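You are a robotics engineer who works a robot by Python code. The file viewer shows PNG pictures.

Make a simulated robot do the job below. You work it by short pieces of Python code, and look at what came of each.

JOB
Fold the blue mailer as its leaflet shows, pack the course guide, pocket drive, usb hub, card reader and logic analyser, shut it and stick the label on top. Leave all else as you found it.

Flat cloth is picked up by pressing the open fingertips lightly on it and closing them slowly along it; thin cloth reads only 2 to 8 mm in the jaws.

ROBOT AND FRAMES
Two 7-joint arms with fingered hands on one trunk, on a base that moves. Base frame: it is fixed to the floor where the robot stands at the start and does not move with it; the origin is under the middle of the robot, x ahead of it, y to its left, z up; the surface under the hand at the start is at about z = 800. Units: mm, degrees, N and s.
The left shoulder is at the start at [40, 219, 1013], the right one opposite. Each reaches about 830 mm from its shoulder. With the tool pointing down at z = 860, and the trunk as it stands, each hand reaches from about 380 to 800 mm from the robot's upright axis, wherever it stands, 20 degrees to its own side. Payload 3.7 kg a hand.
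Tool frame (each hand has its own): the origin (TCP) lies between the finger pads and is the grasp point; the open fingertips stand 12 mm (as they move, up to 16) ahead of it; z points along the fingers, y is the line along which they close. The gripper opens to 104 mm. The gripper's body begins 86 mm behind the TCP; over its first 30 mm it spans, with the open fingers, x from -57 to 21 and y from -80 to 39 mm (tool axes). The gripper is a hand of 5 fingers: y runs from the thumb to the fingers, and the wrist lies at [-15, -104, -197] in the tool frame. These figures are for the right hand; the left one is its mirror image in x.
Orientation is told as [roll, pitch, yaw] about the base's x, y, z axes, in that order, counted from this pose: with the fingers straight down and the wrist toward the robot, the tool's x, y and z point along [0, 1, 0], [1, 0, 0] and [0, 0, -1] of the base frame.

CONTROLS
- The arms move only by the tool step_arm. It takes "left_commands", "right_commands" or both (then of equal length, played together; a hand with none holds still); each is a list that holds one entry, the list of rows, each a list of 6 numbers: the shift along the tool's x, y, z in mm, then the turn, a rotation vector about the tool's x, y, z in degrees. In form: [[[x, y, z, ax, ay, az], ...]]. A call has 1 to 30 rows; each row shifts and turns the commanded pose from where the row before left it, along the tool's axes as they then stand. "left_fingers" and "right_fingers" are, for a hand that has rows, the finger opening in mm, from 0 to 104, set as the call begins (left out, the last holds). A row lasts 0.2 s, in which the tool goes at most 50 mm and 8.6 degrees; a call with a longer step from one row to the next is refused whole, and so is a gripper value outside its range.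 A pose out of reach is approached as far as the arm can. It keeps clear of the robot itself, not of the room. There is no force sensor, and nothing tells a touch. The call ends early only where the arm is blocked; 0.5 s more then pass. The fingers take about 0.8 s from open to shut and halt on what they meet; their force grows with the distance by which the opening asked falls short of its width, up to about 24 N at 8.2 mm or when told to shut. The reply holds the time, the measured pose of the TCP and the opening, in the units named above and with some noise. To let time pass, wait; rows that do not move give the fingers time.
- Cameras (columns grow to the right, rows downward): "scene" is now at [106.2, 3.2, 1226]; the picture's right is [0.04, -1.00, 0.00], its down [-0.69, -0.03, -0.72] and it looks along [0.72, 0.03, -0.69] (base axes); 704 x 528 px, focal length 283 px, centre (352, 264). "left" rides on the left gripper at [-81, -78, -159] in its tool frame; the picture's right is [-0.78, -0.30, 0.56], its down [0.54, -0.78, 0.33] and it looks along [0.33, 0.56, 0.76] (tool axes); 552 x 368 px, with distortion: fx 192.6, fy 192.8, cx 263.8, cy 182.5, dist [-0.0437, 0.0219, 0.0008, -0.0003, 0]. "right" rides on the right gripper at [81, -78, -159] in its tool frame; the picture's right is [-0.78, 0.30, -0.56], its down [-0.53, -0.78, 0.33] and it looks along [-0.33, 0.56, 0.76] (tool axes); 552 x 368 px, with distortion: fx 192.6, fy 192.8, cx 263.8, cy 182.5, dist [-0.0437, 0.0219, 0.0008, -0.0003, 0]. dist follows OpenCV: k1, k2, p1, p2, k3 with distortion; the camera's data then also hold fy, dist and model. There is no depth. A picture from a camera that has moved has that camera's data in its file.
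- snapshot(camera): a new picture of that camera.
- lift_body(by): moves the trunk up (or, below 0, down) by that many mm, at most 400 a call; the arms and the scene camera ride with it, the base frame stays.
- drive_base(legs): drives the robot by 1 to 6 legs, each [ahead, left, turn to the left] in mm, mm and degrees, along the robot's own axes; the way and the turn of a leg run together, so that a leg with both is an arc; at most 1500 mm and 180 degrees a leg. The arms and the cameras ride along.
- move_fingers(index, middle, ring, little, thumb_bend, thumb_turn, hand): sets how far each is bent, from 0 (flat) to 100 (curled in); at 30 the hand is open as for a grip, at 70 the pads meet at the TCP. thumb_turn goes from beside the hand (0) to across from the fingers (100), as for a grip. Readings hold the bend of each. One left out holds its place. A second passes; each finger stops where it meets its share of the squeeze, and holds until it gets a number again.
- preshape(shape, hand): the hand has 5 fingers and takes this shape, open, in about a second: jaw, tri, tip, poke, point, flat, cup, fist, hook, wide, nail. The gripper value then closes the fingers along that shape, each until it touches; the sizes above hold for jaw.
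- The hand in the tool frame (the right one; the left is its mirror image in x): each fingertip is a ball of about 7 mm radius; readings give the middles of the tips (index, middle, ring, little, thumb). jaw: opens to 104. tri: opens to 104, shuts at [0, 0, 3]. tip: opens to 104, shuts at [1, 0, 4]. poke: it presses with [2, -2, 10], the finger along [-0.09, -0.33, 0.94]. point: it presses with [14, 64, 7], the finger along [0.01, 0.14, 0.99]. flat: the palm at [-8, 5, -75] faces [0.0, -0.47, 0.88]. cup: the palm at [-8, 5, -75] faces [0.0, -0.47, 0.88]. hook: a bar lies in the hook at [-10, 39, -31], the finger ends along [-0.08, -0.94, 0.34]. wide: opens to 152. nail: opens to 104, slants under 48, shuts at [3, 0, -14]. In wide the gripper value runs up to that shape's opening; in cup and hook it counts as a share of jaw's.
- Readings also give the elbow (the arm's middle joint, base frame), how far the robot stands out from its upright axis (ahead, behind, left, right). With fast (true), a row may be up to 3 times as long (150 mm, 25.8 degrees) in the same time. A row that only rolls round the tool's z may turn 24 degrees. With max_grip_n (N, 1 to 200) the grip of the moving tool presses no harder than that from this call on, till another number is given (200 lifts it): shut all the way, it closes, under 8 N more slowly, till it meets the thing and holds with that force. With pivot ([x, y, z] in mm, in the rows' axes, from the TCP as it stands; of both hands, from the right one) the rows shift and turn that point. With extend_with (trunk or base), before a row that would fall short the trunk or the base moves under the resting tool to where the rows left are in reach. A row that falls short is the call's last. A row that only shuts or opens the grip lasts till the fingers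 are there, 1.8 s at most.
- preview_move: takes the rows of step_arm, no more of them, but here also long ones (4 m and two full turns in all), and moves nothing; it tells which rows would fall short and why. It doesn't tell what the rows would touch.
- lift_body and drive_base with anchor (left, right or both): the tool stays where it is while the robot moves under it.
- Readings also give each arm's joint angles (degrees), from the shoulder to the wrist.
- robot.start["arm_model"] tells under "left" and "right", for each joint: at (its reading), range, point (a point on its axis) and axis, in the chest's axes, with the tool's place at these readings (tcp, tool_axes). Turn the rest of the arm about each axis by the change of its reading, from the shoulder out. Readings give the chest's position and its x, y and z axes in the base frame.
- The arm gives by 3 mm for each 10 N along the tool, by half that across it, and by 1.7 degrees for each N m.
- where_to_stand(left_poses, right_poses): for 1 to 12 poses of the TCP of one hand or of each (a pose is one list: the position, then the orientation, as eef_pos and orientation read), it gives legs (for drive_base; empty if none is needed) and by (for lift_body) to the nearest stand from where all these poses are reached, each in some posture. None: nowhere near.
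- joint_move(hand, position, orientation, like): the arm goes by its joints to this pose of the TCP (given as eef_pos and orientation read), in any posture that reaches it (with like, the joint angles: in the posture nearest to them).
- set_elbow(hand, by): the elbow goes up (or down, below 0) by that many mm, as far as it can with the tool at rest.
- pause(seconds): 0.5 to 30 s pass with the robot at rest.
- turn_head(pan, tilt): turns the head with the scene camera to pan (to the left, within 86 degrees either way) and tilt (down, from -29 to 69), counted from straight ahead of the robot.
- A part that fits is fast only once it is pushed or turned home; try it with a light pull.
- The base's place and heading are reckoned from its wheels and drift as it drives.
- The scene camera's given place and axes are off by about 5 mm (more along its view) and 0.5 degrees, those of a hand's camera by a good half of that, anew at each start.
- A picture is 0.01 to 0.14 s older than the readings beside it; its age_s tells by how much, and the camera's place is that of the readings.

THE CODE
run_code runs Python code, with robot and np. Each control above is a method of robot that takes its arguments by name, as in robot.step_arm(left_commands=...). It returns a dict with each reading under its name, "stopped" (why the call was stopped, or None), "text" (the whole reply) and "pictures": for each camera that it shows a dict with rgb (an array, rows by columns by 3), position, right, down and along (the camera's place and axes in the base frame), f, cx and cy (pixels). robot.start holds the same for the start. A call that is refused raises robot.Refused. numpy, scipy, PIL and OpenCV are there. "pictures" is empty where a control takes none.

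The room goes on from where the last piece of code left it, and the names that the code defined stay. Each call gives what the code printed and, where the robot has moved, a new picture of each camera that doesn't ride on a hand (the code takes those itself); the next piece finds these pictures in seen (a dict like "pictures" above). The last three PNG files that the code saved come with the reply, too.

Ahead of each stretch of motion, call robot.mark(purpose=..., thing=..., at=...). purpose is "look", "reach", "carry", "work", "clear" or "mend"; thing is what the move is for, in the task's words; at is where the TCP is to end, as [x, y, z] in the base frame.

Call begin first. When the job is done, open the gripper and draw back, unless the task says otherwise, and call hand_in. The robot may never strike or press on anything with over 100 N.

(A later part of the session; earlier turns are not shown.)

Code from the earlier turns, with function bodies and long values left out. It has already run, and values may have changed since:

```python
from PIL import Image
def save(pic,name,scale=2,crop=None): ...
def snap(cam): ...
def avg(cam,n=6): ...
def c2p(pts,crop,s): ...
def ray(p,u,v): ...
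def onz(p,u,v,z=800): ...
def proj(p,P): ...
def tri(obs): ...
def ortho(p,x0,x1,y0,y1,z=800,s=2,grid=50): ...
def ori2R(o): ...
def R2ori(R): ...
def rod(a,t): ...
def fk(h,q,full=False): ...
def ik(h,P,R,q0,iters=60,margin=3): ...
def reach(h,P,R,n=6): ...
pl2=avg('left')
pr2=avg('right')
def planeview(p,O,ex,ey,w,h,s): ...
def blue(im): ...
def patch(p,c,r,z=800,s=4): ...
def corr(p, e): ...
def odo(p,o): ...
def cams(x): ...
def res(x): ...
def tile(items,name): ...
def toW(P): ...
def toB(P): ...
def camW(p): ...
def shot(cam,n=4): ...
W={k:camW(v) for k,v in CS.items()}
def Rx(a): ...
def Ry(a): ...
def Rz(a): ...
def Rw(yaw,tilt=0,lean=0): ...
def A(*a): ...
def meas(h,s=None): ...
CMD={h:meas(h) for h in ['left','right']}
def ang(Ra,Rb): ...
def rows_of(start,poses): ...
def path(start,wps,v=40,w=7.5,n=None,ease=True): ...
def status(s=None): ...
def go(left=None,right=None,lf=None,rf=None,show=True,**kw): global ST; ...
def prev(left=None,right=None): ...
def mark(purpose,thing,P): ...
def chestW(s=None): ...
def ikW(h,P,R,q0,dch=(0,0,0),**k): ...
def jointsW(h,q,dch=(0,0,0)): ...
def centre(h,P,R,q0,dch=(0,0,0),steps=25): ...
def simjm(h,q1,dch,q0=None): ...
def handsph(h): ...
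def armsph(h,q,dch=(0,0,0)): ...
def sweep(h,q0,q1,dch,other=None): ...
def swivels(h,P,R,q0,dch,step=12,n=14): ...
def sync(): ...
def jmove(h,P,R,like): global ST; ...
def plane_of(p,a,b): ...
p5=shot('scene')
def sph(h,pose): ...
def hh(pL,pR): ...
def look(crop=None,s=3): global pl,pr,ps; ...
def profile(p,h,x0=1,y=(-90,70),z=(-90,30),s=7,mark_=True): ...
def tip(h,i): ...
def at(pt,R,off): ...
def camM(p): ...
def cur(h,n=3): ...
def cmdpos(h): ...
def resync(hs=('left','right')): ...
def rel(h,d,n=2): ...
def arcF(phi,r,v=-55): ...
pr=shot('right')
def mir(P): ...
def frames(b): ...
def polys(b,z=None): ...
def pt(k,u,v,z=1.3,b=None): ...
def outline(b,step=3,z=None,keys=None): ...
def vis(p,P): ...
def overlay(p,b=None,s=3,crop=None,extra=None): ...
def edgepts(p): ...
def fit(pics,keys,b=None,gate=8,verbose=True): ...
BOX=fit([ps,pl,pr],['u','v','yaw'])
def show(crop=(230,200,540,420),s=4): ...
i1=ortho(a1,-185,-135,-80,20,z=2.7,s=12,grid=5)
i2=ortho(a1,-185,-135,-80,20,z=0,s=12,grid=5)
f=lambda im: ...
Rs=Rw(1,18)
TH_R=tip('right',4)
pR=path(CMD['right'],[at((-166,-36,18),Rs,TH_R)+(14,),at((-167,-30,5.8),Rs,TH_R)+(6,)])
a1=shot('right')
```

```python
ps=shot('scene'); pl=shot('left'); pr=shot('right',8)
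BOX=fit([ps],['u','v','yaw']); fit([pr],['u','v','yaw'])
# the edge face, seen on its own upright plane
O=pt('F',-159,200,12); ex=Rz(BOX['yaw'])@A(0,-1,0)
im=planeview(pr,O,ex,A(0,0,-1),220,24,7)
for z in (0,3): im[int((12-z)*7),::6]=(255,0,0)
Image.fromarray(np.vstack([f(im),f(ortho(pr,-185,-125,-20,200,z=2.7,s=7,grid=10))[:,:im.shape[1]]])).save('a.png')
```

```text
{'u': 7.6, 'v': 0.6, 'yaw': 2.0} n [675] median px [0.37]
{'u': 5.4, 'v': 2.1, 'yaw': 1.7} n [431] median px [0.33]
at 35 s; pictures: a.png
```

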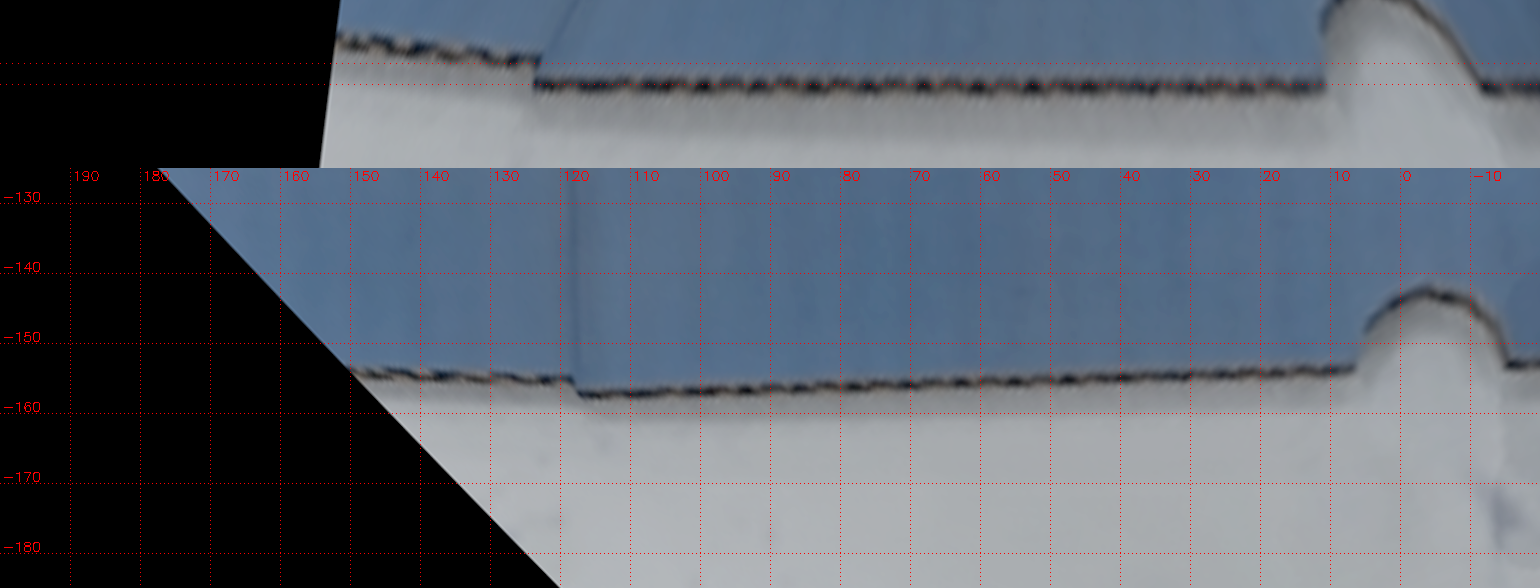

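```python
BOX.update(u=6.5,v=1.2,yaw=1.85)
ST=robot.move_fingers(index=93,hand='right'); status()
TH_R=A(1.4,-28.6,-15.4); Rs=Rw(2,-2)
print(tip('right',4))
if np.linalg.norm(tip('right',4)-TH_R)<3:
    go(right=path(CMD['right'],[at((-163,-32,18),Rs,TH_R)+(12,),at((-163,-32,6.5),Rs,TH_R)+(6,)]))
    for h in ['left','right']: print(h,'now',cur(h)[0]-CMD[h][0])
    a0=shot('right')
    tile([(dict(rgb=f(a0['rgb'])),(130,130,370,320),5)],'a.png')
```

```text
left P [24.4 64.7 13.4] err [ 3.7 -1.4  9.1] rot err [-0.2 -0.1 -0.3] gap 68.1 jaw elbow [-199.  385.  269.] q [57.6, 22.4, -85.0, 86.2, 34.6, -51.6, 45.7]
    tips(tool) [[-5.6, 42.0, 3.9], [11.2, 41.2, 3.0], [27.4, 43.2, 0.3], [43.0, 44.7, -12.8], [1.0, -41.2, 2.9]]
    index [57.9 38.7  9.7] middle [65.7 53.6 10.5] thumb [-10.6  86.3  10.4]
right P [-122.7  -32.3   18. ] err [-0.5 -0.9  0.9] rot err [-0.1  0.1  0.4] gap 17.1 fingers elbow [-222. -317.  279.] q [59.1, 33.4, -118.7, 123.7, -11.9, -90.9, 112.9]
    tips(tool) [[5.0, -1.4, -31.0], [-9.2, -4.3, -46.7], [-24.6, -7.2, -55.2], [-36.8, -7.9, -62.0], [1.0, -28.0, -14.8]]
    index [-133.7  -27.6   47.1] middle [-140.9  -41.9   61.1] thumb [-153.9  -32.1   23.5]
t 36.6 stopped None chest [-492.2   61.2  428.1]
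[  1.  -28.  -14.8]
left P [24.3 64.7 13.4] err [ 3.6 -1.4  9.1] rot err [-0.2 -0.1 -0.3] gap 68.1 jaw elbow [-200.  385.  268.] q [57.7, 22.5, -85.0, 86.4, 34.7, -51.8, 45.8]
    tips(tool) [[-5.6, 42.0, 3.9], [11.2, 41.2, 3.0], [27.4, 43.2, 0.3], [43.0, 44.7, -12.8], [1.0, -41.2, 2.9]]
    index [57.8 38.7  9.7] middle [65.6 53.6 10.5] thumb [-10.7  86.3  10.4]
right P [-135.6  -32.    -9.2] err [-0.7  0.4  0.7] rot err [0.3 0.1 0.2] gap 18.5 fingers elbow [-212. -321.  303.] q [64.1, 34.7, -114.2, 120.5, 13.7, -77.3, 105.7]
    tips(tool) [[4.3, -14.0, -45.3], [-9.2, -4.3, -46.7], [-24.6, -7.2, -55.2], [-36.8, -7.9, -62.0], [1.0, -28.0, -14.8]]
    index [-148.1  -28.4   36.6] middle [-137.8  -41.5   37.6] thumb [-163.1  -32.1    6.6]
t 38.1 stopped None chest [-491.8   62.2  425.5]
left now [4.09 0.93 9.03]
right now [-0.38  0.3   1.16]
at 38 s; pictures: scene, a.png
```

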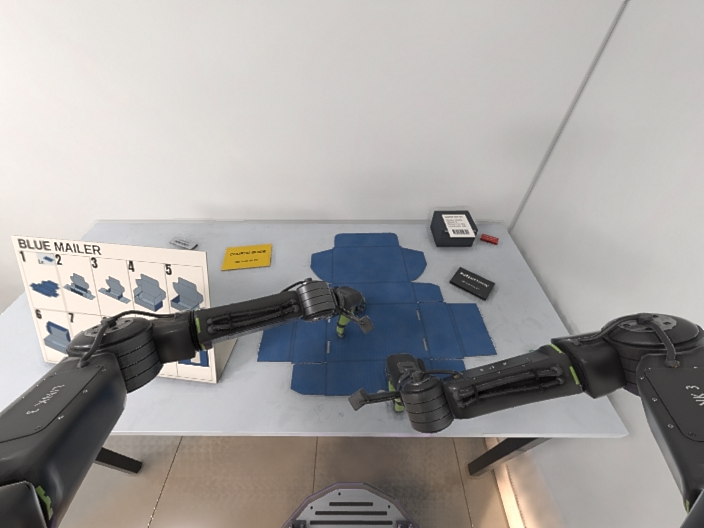

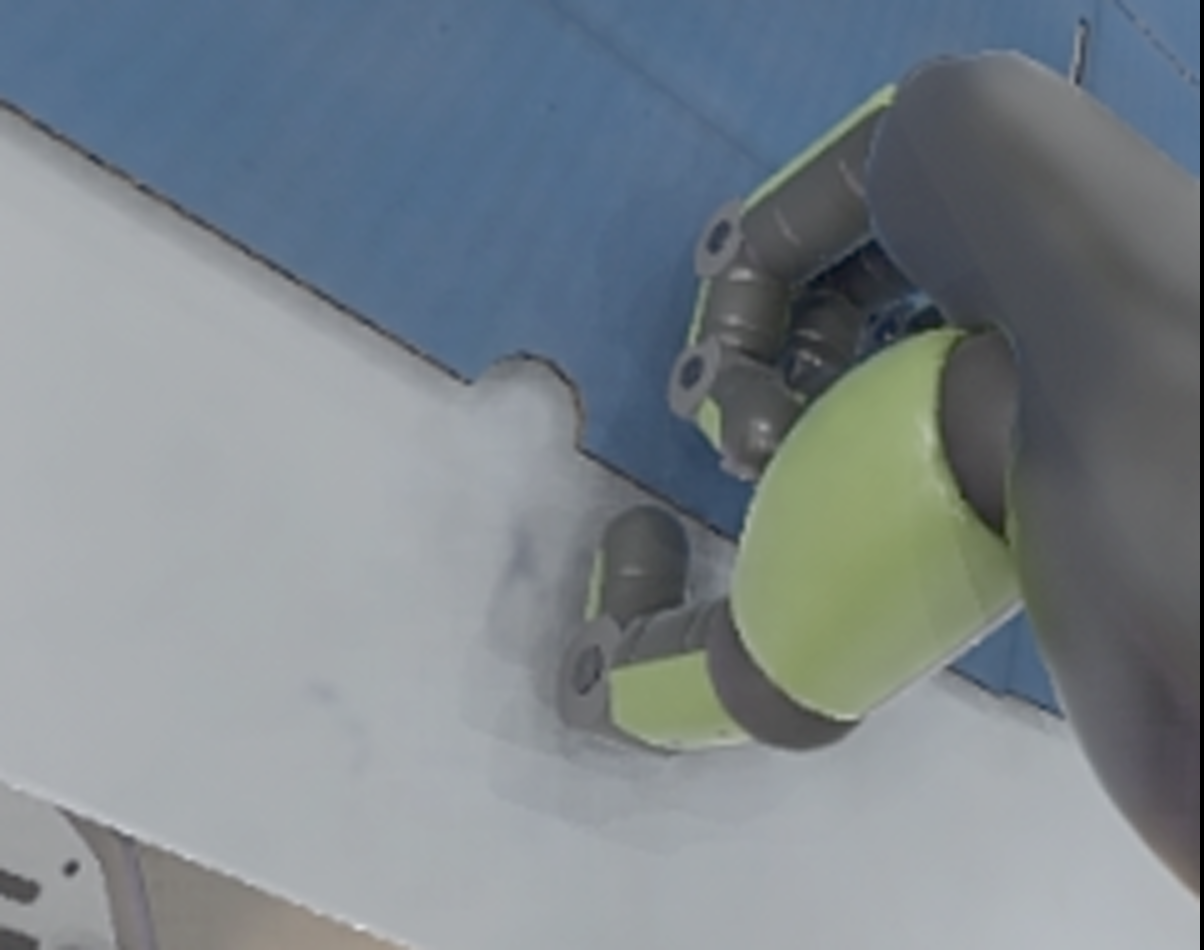

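```python
TH_R=tip('right',4)
P0=CMD['right'][0].copy()
go(right=[(P0+A(1,0,-1.5),Rs),(P0+A(2,0,-3),Rs)])
print('now',cur('right')[0]-CMD['right'][0])
a0=shot('right')
go(right=[(P0+A(5,0,-3),Rs),(P0+A(9,0,-3),Rs),(P0+A(13,0,-3),Rs)])
print('now',cur('right')[0]-CMD['right'][0])
a1=shot('right')
tile([(dict(rgb=f(a0['rgb'])),(190,170,320,300),6),(dict(rgb=f(a1['rgb'])),(190,170,320,300),6)],'a.png')
Image.fromarray(f(np.vstack([ortho(a,-175,-130,-70,40,z=2,s=11,grid=5) for a in (a0,a1)]))).save('b.png')
```

```text
left P [24.1 64.9 13.5] err [ 3.3 -1.2  9.2] rot err [-0.2 -0.1 -0.3] gap 68.6 jaw elbow [-200.  385.  268.] q [57.7, 22.4, -85.0, 86.2, 34.8, -51.7, 45.7]
    tips(tool) [[-5.6, 42.0, 3.9], [10.6, 42.1, 3.2], [27.4, 43.2, 0.3], [43.0, 44.7, -12.8], [0.6, -39.4, 3.6]]
    index [57.5 38.9  9.8] middle [65.8 52.8 10.4] thumb [-9.7 85.2  9.8]
right P [-134.1  -30.1   -9.7] err [-1.2  2.4  3.2] rot err [0.2 0.2 0.5] gap 18.5 fingers elbow [-212. -321.  303.] q [64.2, 34.7, -113.9, 120.0, 14.1, -76.6, 105.3]
    tips(tool) [[4.3, -14.0, -45.3], [-9.2, -4.3, -46.7], [-24.6, -7.2, -55.2], [-36.8, -7.9, -62.0], [1.0, -28.0, -14.8]]
    index [-146.5  -26.5   36.1] middle [-136.2  -39.5   37.1] thumb [-161.5  -30.3    6.2]
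t 38.7 stopped None chest [-492.6   61.9  427.3]
now [-0.21  0.99  4.65]
left P [23.3 65.3 14.3] err [ 2.5 -0.8 10. ] rot err [-0.2 -0.1 -0.3] gap 67.6 jaw elbow [-200.  385.  268.] q [57.7, 22.4, -85.0, 86.0, 34.9, -51.7, 45.5]
    tips(tool) [[-5.6, 42.0, 3.9], [10.6, 42.1, 3.2], [27.4, 43.2, 0.3], [43.0, 44.7, -12.8], [0.6, -39.4, 3.6]]
    index [56.8 39.2 10.6] middle [65.  53.2 11.2] thumb [-10.4  85.6  10.6]
right P [-126.6  -30.6   -8.4] err [-4.7  1.9  4.5] rot err [0.3 0.7 0.6] gap 19.7 fingers elbow [-208. -318.  305.] q [64.8, 34.6, -113.1, 118.5, 15.8, -75.0, 103.9]
    tips(tool) [[4.3, -14.0, -45.3], [-9.2, -4.3, -46.7], [-24.6, -7.2, -55.2], [-36.8, -7.9, -62.0], [1.2, -30.0, -13.6]]
    index [-138.6  -27.    37.5] middle [-128.3  -40.1   38.4] thumb [-155.9  -30.8    6.6]
t 39.7 stopped None chest [-493.6   61.3  426.9]
now [-2.76  1.41  5.09]
at 40 s; pictures: scene, a.png, b.png
```

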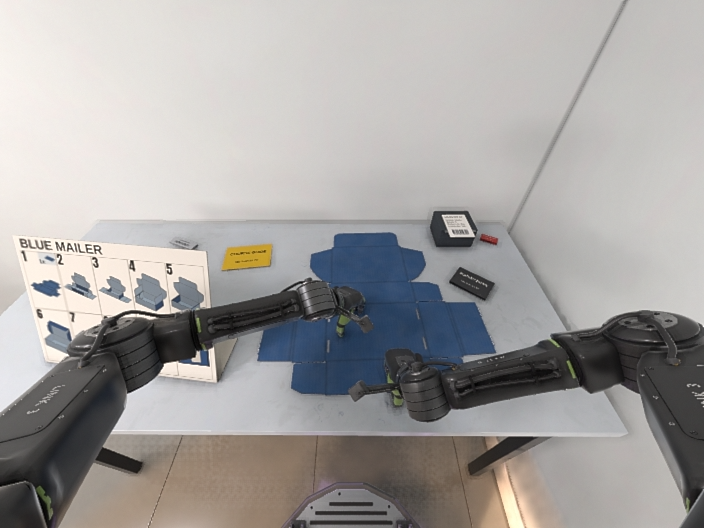

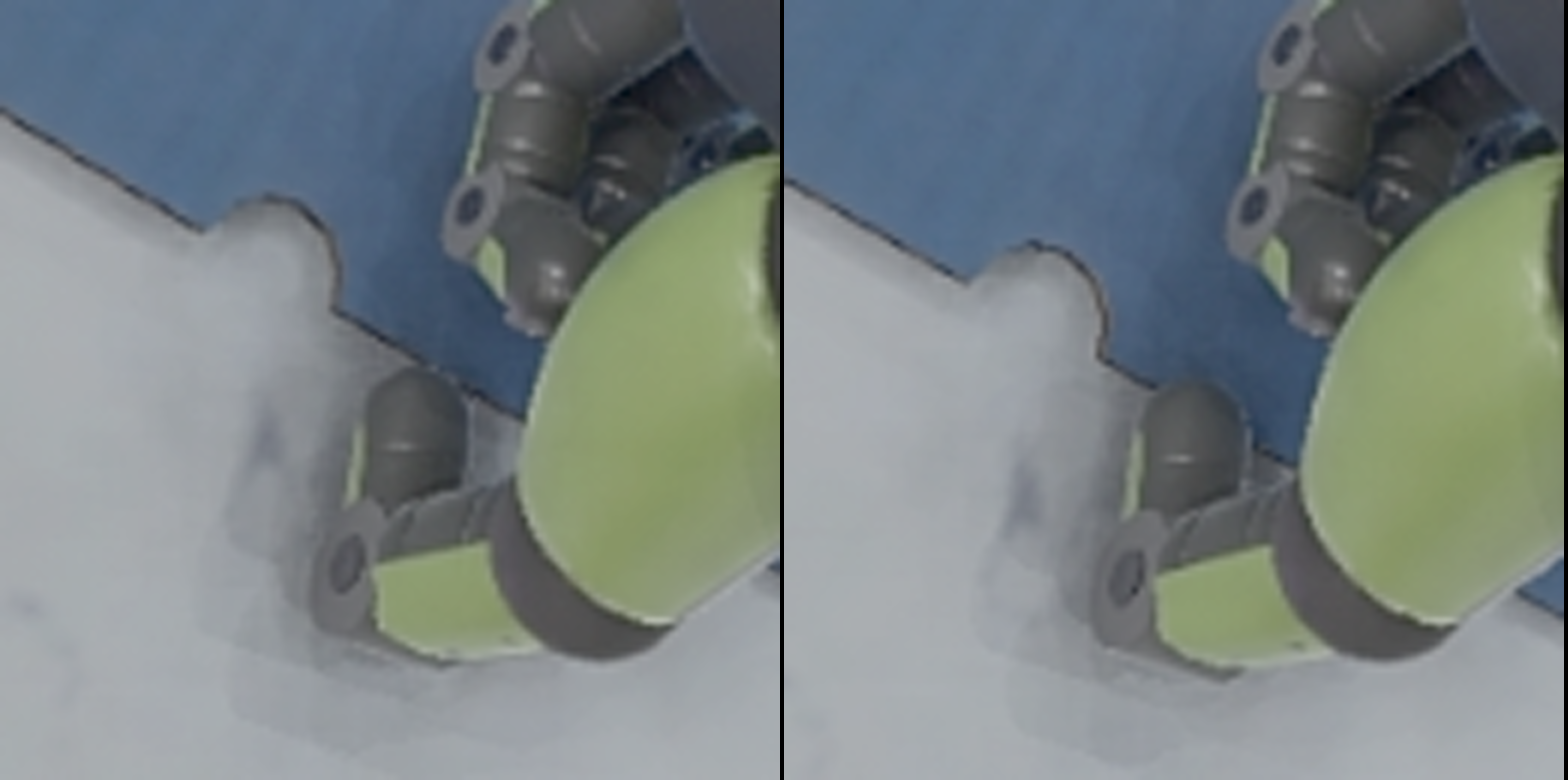

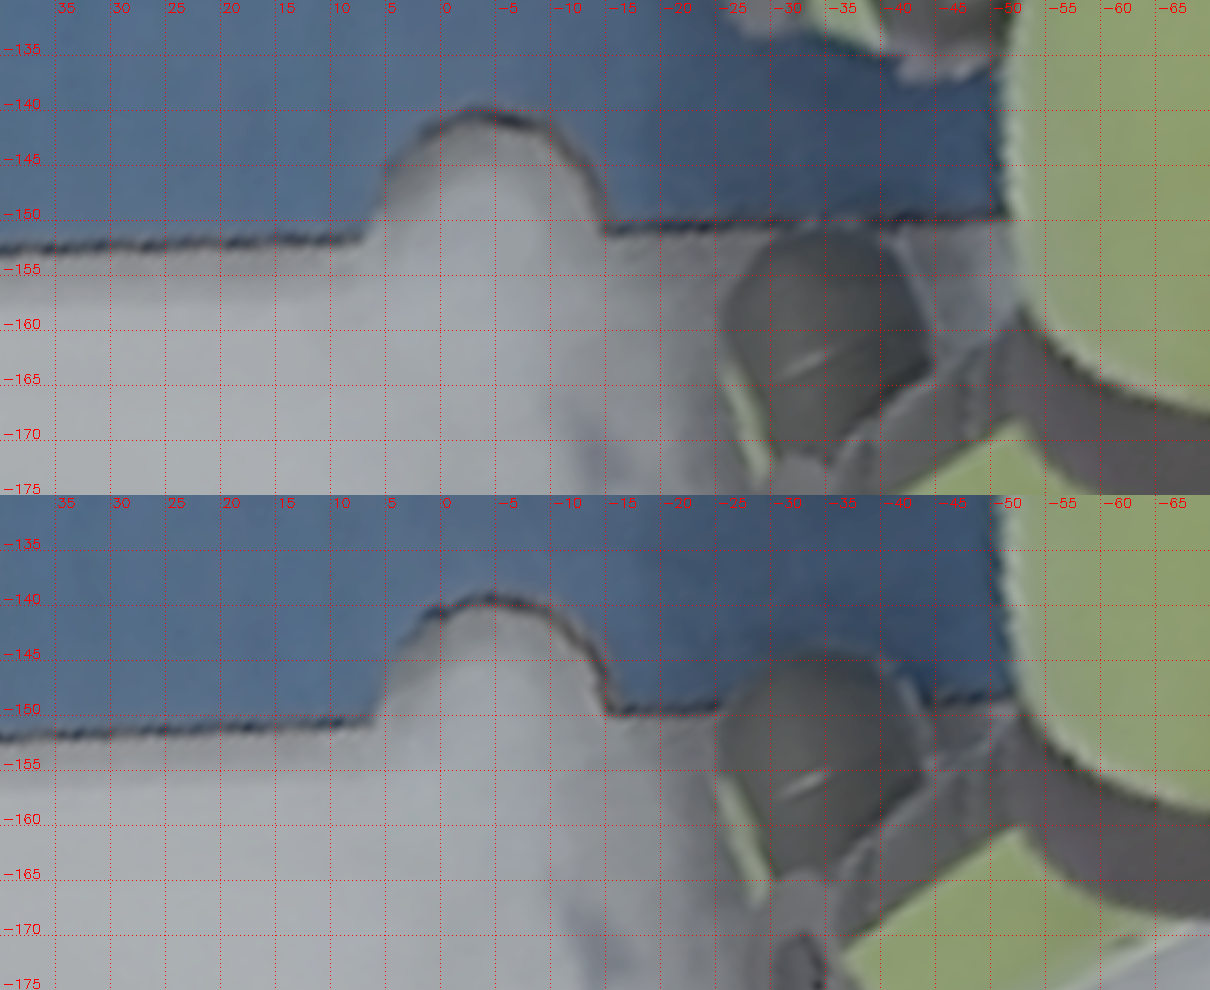

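```python
go(right=[(P0+A(15,0,-2.5),Rs),(P0+A(17,0,-2.5),Rs)])
Pn,Rn=cur('right'); print('now',Pn-CMD['right'][0],'ball',Pn+Rn@tip('right',4))
a2=shot('right')
tile([(dict(rgb=f(a1['rgb'])),(190,170,320,300),6),(dict(rgb=f(a2['rgb'])),(190,170,320,300),6)],'a.png')
Image.fromarray(f(np.vstack([ortho(a,-175,-120,-70,210,z=2,s=5.5,grid=10) for a in (a0,a1,a2)]))).save('b.png')
```

```text
left P [23.8 65.5 14.2] err [ 3.1 -0.6  9.9] rot err [-0.1 -0.2 -0. ] gap 67.6 jaw elbow [-200.  385.  268.] q [57.8, 22.4, -85.0, 86.1, 34.9, -51.7, 45.5]
    tips(tool) [[-5.6, 42.0, 3.9], [10.6, 42.1, 3.2], [27.4, 43.2, 0.3], [43.0, 44.7, -12.8], [2.0, -40.7, 3.0]]
    index [57.4 39.6 10.4] middle [65.6 53.6 11.1] thumb [-10.4  87.6  11.1]
right P [-121.7  -31.1   -9. ] err [-3.8  1.3  3.4] rot err [0.3 0.7 0.6] gap 20.0 fingers elbow [-208. -318.  305.] q [65.0, 34.6, -112.9, 118.0, 16.1, -74.6, 103.6]
    tips(tool) [[4.3, -14.0, -45.3], [-9.2, -4.3, -46.7], [-24.6, -7.2, -55.2], [-36.8, -7.9, -62.0], [1.2, -30.0, -13.6]]
    index [-133.8  -27.6   36.9] middle [-123.4  -40.7   37.8] thumb [-151.1  -31.4    6. ]
t 40.6 stopped None chest [-493.3   61.6  426.4]
now [-4.53  0.79  4.47] ball [-151.89  -31.85    6.91]
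at 41 s; pictures: scene, a.png, b.png
```

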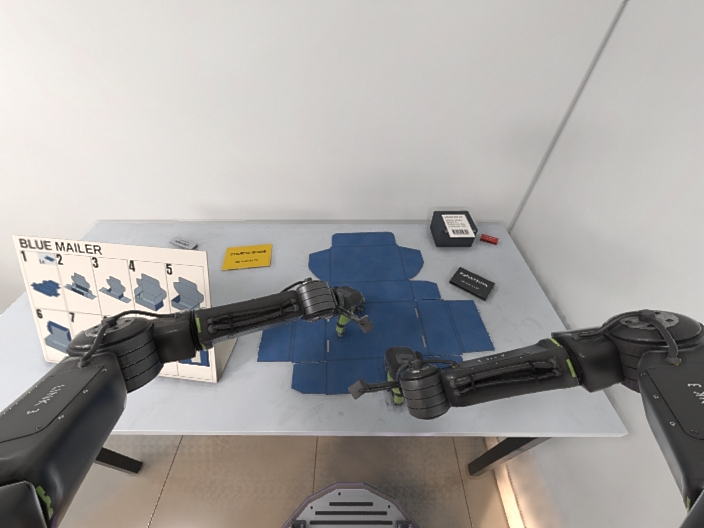

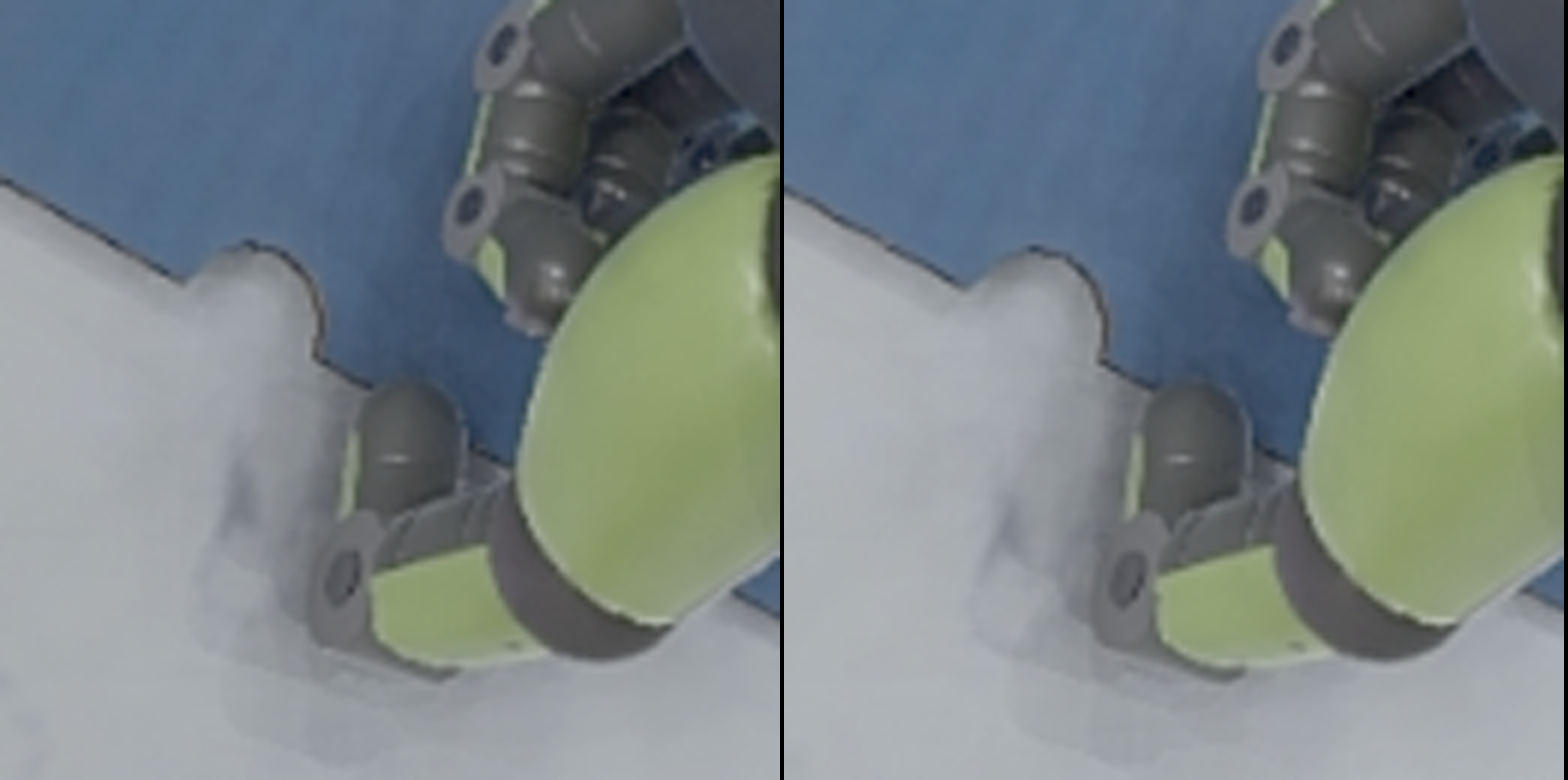

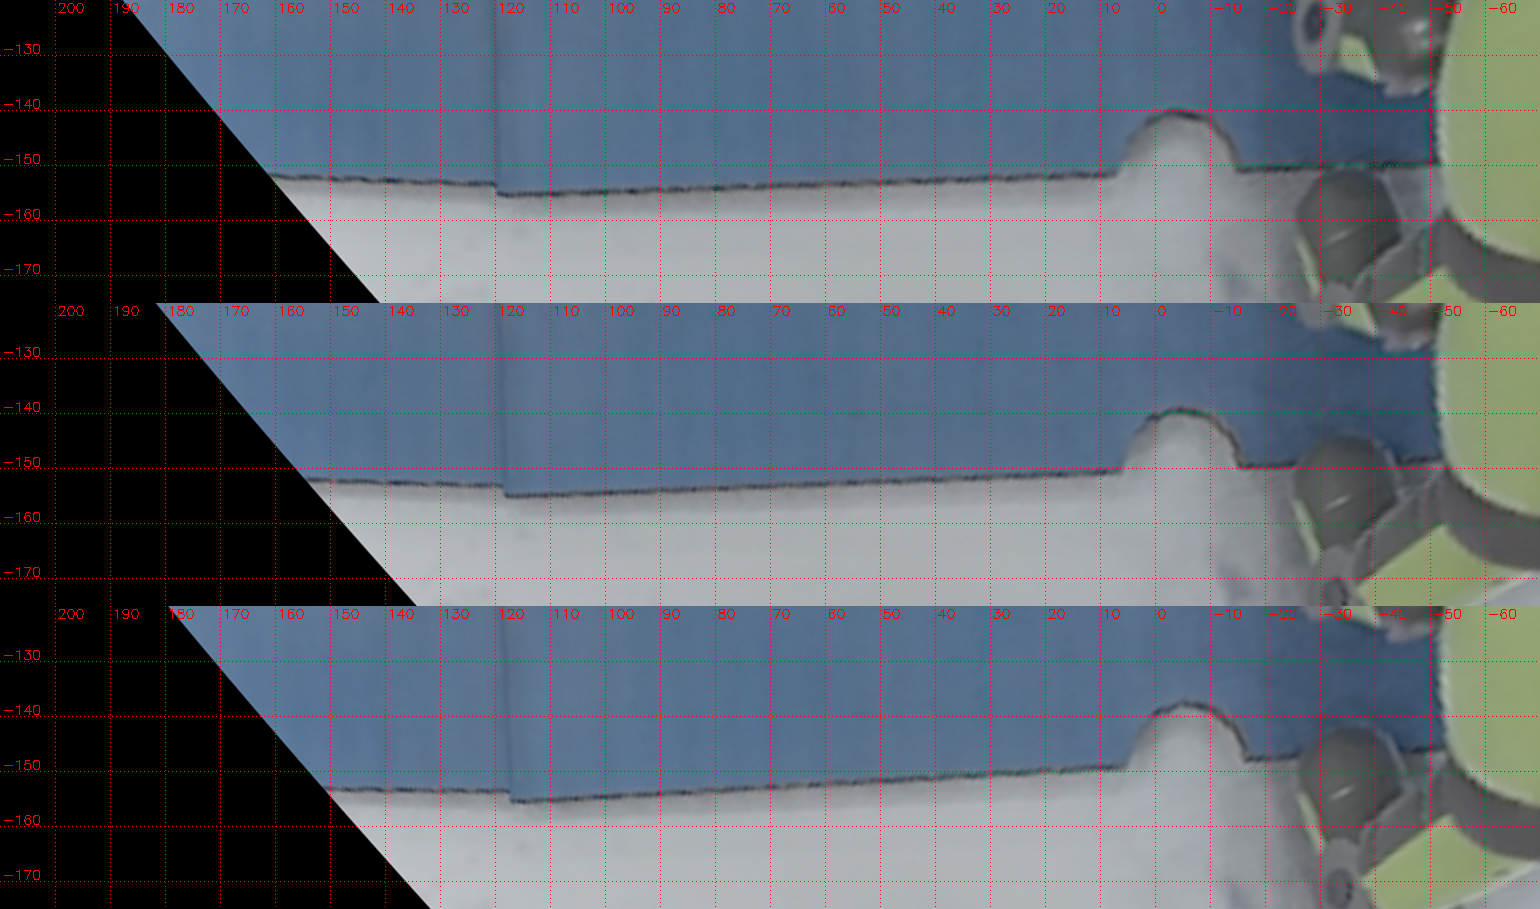

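```python
P1=CMD['right'][0].copy()
go(right=[(P1+A(*d),Rs) for d in [(0,0,3),(0,0,6),(0.3,0,10),(0.8,0,15),(1.8,0,20)]])
Pn,Rn=cur('right'); print('now',Pn-CMD['right'][0],'ball',Pn+Rn@tip('right',4))
a3=shot('right')
tile([(dict(rgb=f(a2['rgb'])),(190,170,320,300),6),(dict(rgb=f(a3['rgb'])),(190,170,320,300),6)],'a.png')
save(a3,'b.png',2)
```

```text
left P [25.1 64.9 13.1] err [ 4.3 -1.2  8.8] rot err [-0.2 -0.1 -0.1] gap 67.6 jaw elbow [-200.  385.  268.] q [57.7, 22.5, -85.0, 86.4, 34.6, -51.8, 45.7]
    tips(tool) [[-5.6, 42.0, 3.9], [11.2, 41.7, 3.4], [27.4, 43.2, 0.3], [43.0, 44.7, -12.8], [1.7, -40.3, 2.8]]
    index [58.6 39.   9.4] middle [66.8 53.7  9.8] thumb [-8.9 86.6 10.2]
right P [-117.3  -31.6    9.6] err [-1.1  0.8  2. ] rot err [0.1 0.  0.3] gap 18.6 fingers elbow [-204. -324.  317.] q [67.5, 35.2, -112.7, 120.5, 17.9, -76.2, 103.5]
    tips(tool) [[4.3, -14.0, -45.3], [-9.2, -4.3, -46.7], [-24.6, -7.2, -55.2], [-36.8, -7.9, -62.0], [1.1, -28.3, -14.1]]
    index [-129.8  -27.9   55.4] middle [-119.5  -41.    56.4] thumb [-145.1  -31.6   24.7]
t 42.0 stopped None chest [-490.6   61.8  426.2]
now [-1.31  0.59  1.2 ] ball [-145.29  -31.87   23.81]
at 42 s; pictures: scene, a.png, b.png
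```

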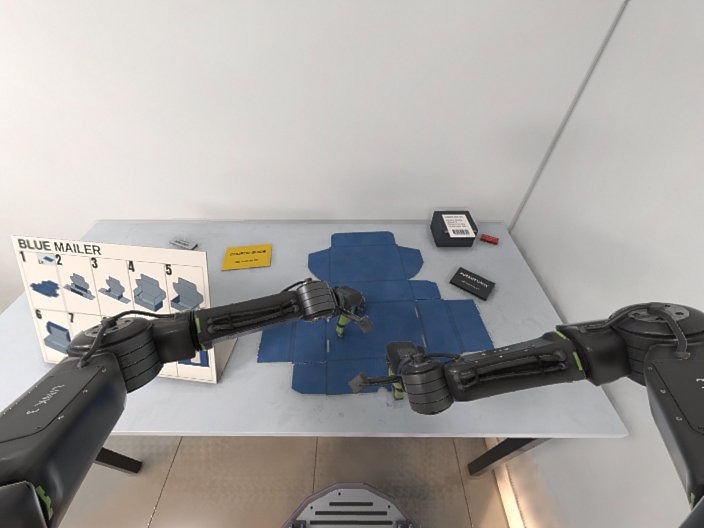

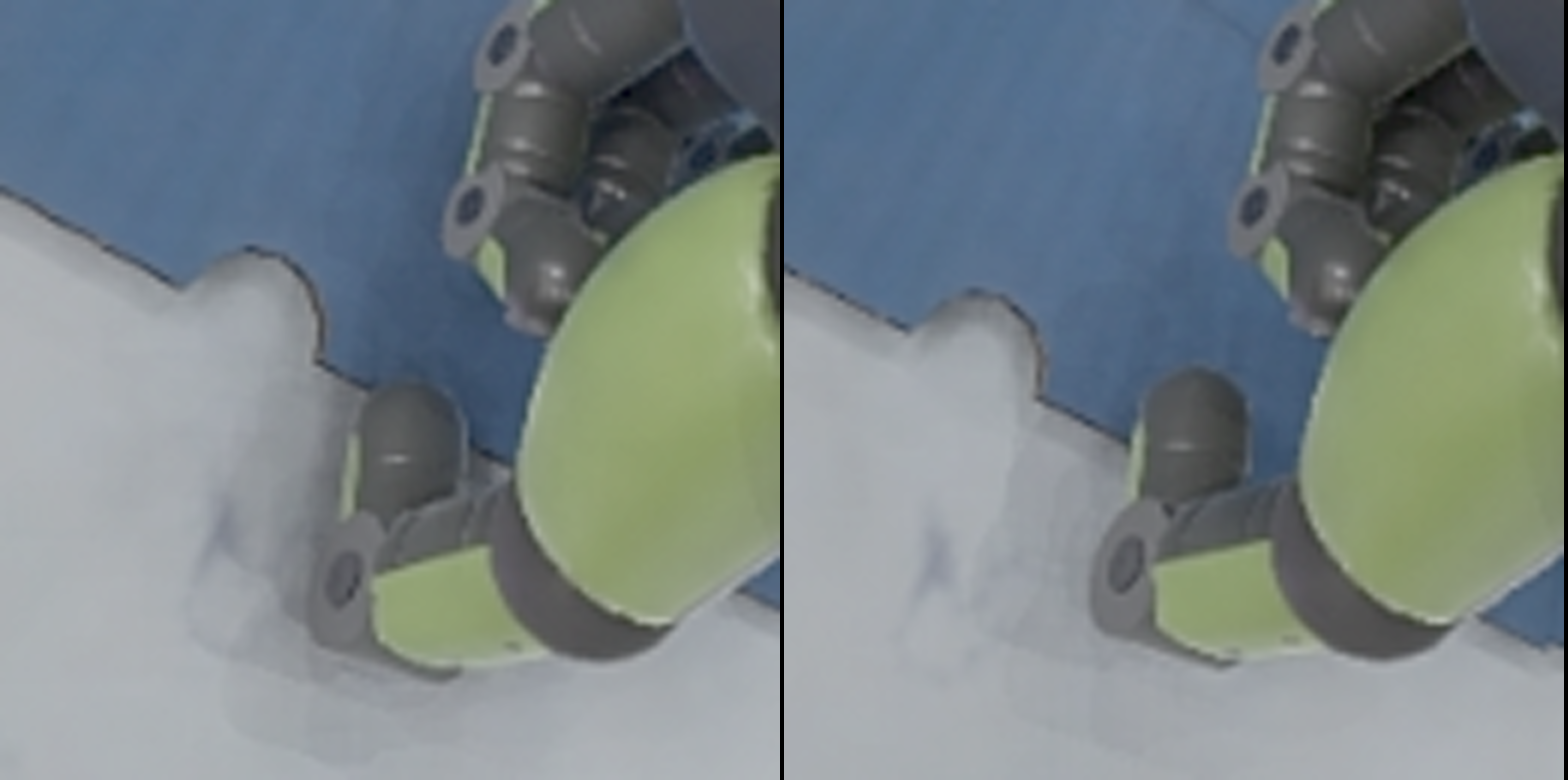

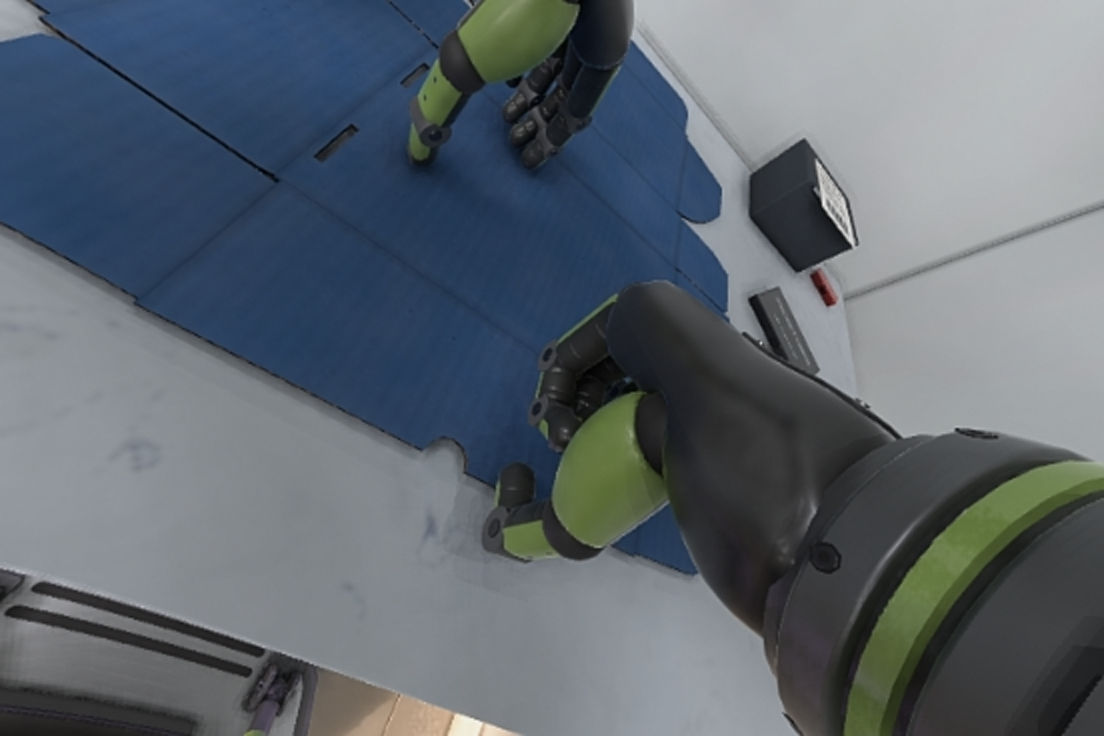

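```python
ps=shot('scene'); pl=shot('left'); pr=shot('right')
BOX.update(u=10,yaw=3.2); BOX=fit([ps],['u','v','yaw']); fit([pr],['u','v','yaw'])
Image.fromarray(np.vstack([f(ortho(p,-270,-190,-300,300,z=-.5,s=2.5,grid=20)) for p in (ps,pr,W['p3'],W['p2'],p5)])).save('a.png')
Image.fromarray(overlay(ps,s=4,crop=(230,200,540,450))).save('b.png')
```

```text
{'u': 13.8, 'v': 3.0, 'yaw': 3.7} n [572] median px [0.37]
{'u': 10.4, 'v': 5.3, 'yaw': 3.4} n [531] median px [0.42]
at 42 s; pictures: a.png, b.png
```

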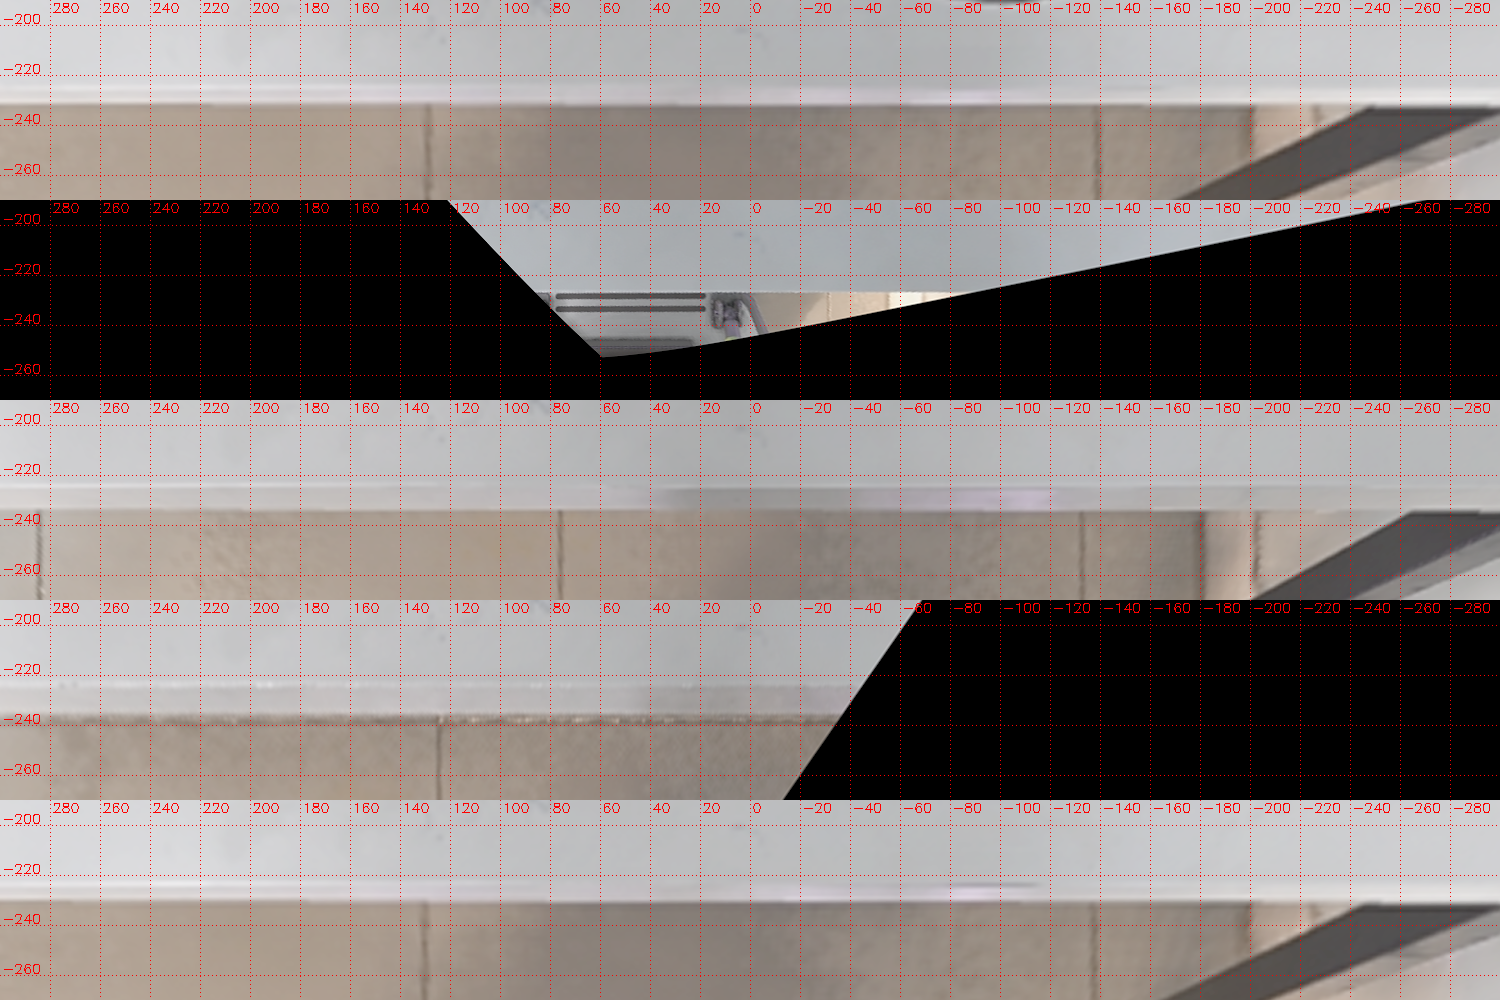

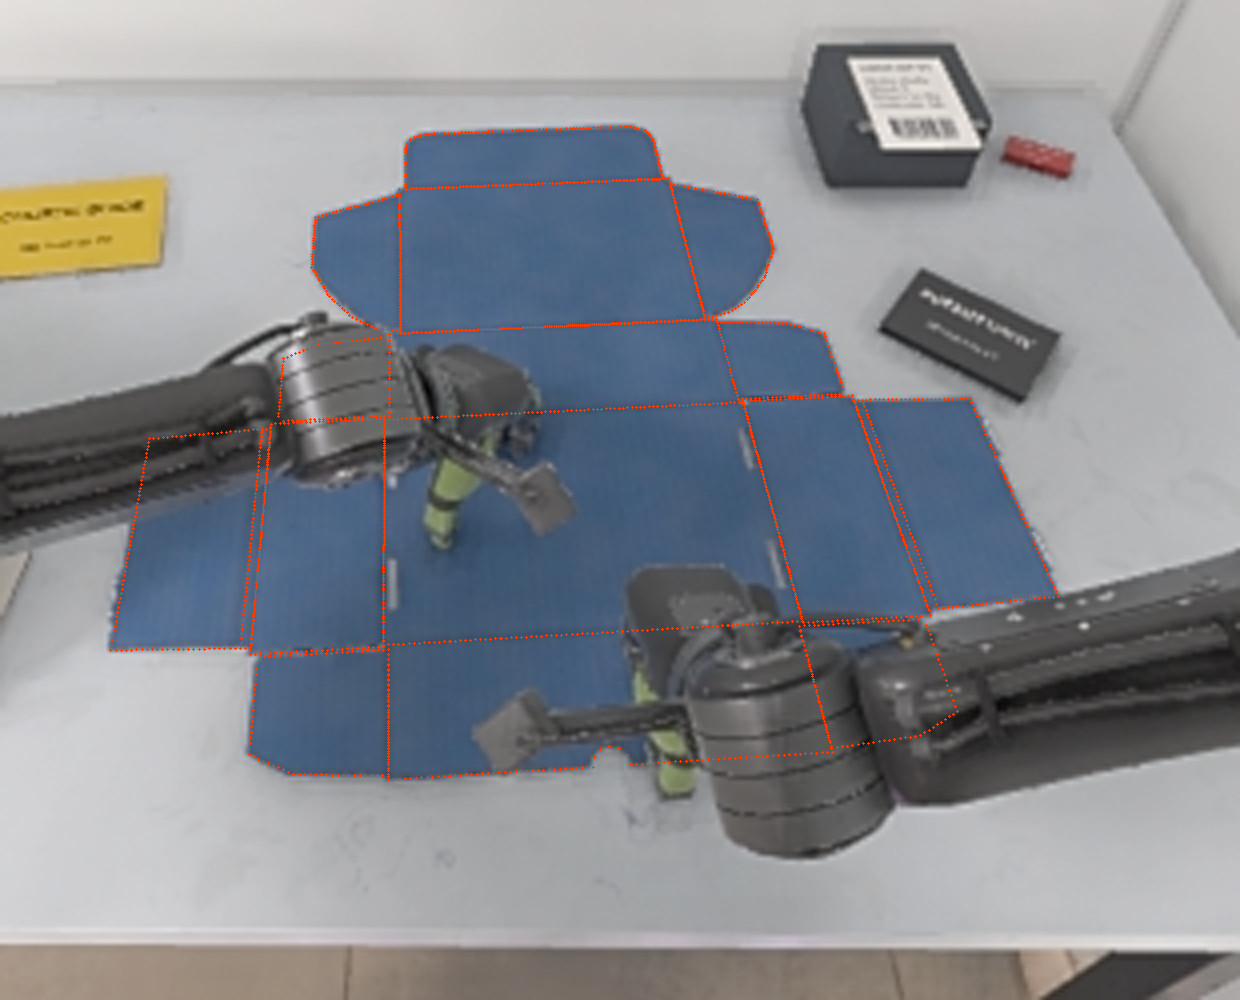

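```python
BOX.update(u=12,v=4,yaw=3.55); UE=-225.5
def both(wl,wr,v=40,**k):
    n=max(len(path(CMD['left'],wl,v,**k)),len(path(CMD['right'],wr,v,**k)))
    return path(CMD['left'],wl,v,n=n,**k),path(CMD['right'],wr,v,n=n,**k)
PH=pt('base',-17,50); PH[2]=9; Rh=Rw(3.55)
mark('reach','blue mailer',PH)
pL,pR=both([(A(19,65,30),Rw(-27),14),(PH+A(0,0,22),Rh,20),(PH,Rh,8)],[(A(-100,-70,55),Rw(10,0)),(A(50,-250,70),Rw(55,0))])
prev(pL,pR); print(hh(pL,pR))
go(pL,pR,lf=90)
```

```text
every row is in reach
left fingertips at the last pose, as now bent (base frame): [[381.0, 92.0, 806.0], [377.0, 109.0, 807.0], [376.0, 125.0, 810.0], [375.0, 141.0, 823.0], [298.0, 85.0, 807.0]]
right fingertips at the last pose, as now bent (base frame): [[423.0, -213.0, 916.0], [440.0, -210.0, 918.0], [452.0, -220.0, 926.0], [463.0, -227.0, 933.0], [419.0, -226.0, 886.0]]
[ 46.  55.  62.  63.  66.  75.  96. 129. 169. 191.]
left P [-8.8 53.9 12.7] err [-0.7  1.   3.7] rot err [ 0.  -0.4  0.2] gap 88.8 jaw elbow [-211.  339.  234.] q [51.2, 14.2, -82.4, 91.0, 15.3, -81.1, 82.3]
    tips(tool) [[-5.7, 51.5, 4.7], [10.5, 51.8, 3.4], [28.0, 53.5, 0.2], [42.5, 51.1, -15.6], [-0.2, -53.9, 3.2]]
    index [43.  51.6  8.4] middle [42.2 67.8  9.7] thumb [-62.5  50.2   9.1]
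right P [  52.5 -251.5   68.7] err [ 2.5 -1.5 -1.3] rot err [ 0.4 -0.3  0.1] gap 18.6 fingers elbow [-256. -405.  389.] q [81.0, 54.8, -107.5, 71.7, 128.7, -39.6, -60.9]
    tips(tool) [[4.3, -14.0, -45.3], [-9.2, -4.3, -46.7], [-24.6, -7.2, -55.2], [-36.8, -7.9, -62.0], [1.1, -28.3, -14.1]]
    index [  40.8 -260.9  113.9] middle [  57.4 -260.6  115.4] thumb [  35.4 -274.2   82.6]
t 44.7 stopped None chest [-491.2   60.3  426.6]
at 45 s; pictures: scene
```

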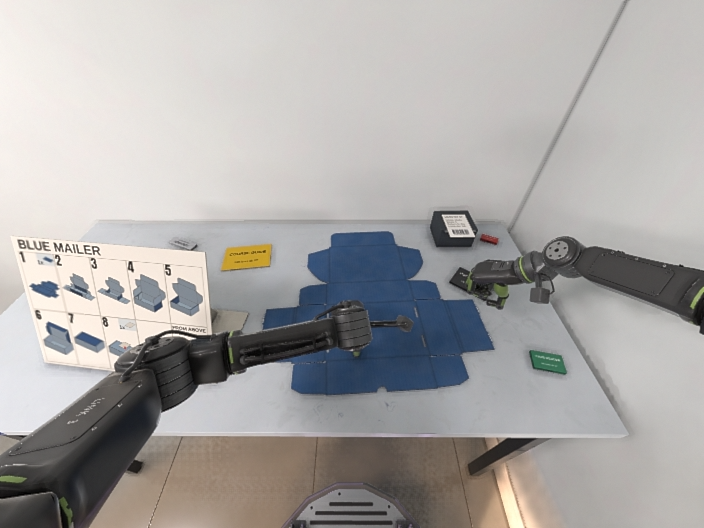

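```python
mark('carry','blue mailer',(-207,74,9))
go(path(CMD['left'],[(A(-23-17,24+50,8.5),Rw(0))],v=14))
ps=shot('scene'); BOX.update(u=-23,v=24,yaw=0); BOX=fit([ps],['u','v','yaw'])
Image.fromarray(overlay(ps,s=4,crop=(230,200,540,450))).save('b.png')
```

```text
left P [-38.3  72.2  14. ] err [ 1.7 -1.8  5.5] rot err [-0.2 -0.6 -0.2] gap 92.2 jaw elbow [-222.  371.  231.] q [49.2, 20.4, -83.5, 100.5, 13.8, -81.3, 81.7]
    tips(tool) [[-5.7, 51.5, 4.7], [11.0, 54.3, 4.1], [28.0, 53.5, 0.2], [42.5, 51.1, -15.6], [-0.3, -53.6, 3.4]]
    index [13.2 66.3  9.9] middle [16.1 83.  10.4] thumb [-91.9  72.   10. ]
right P [  53.  -251.9   68.2] err [ 3.  -1.9 -1.8] rot err [ 0.2 -0.1 -0. ] gap 18.6 fingers elbow [-256. -405.  389.] q [81.1, 54.8, -107.6, 71.9, 128.5, -39.3, -60.7]
    tips(tool) [[4.3, -14.0, -45.3], [-9.2, -4.3, -46.7], [-24.6, -7.2, -55.2], [-36.8, -7.9, -62.0], [1.1, -28.3, -14.1]]
    index [  41.3 -261.   113.5] middle [  58.  -260.8  114.9] thumb [  35.8 -274.4   82.2]
t 46.0 stopped None chest [-489.    59.8  427.6]
{'u': 13.8, 'v': 3.5, 'yaw': 3.5} n [588] median px [0.44]
at 46 s; pictures: scene, b.png
```

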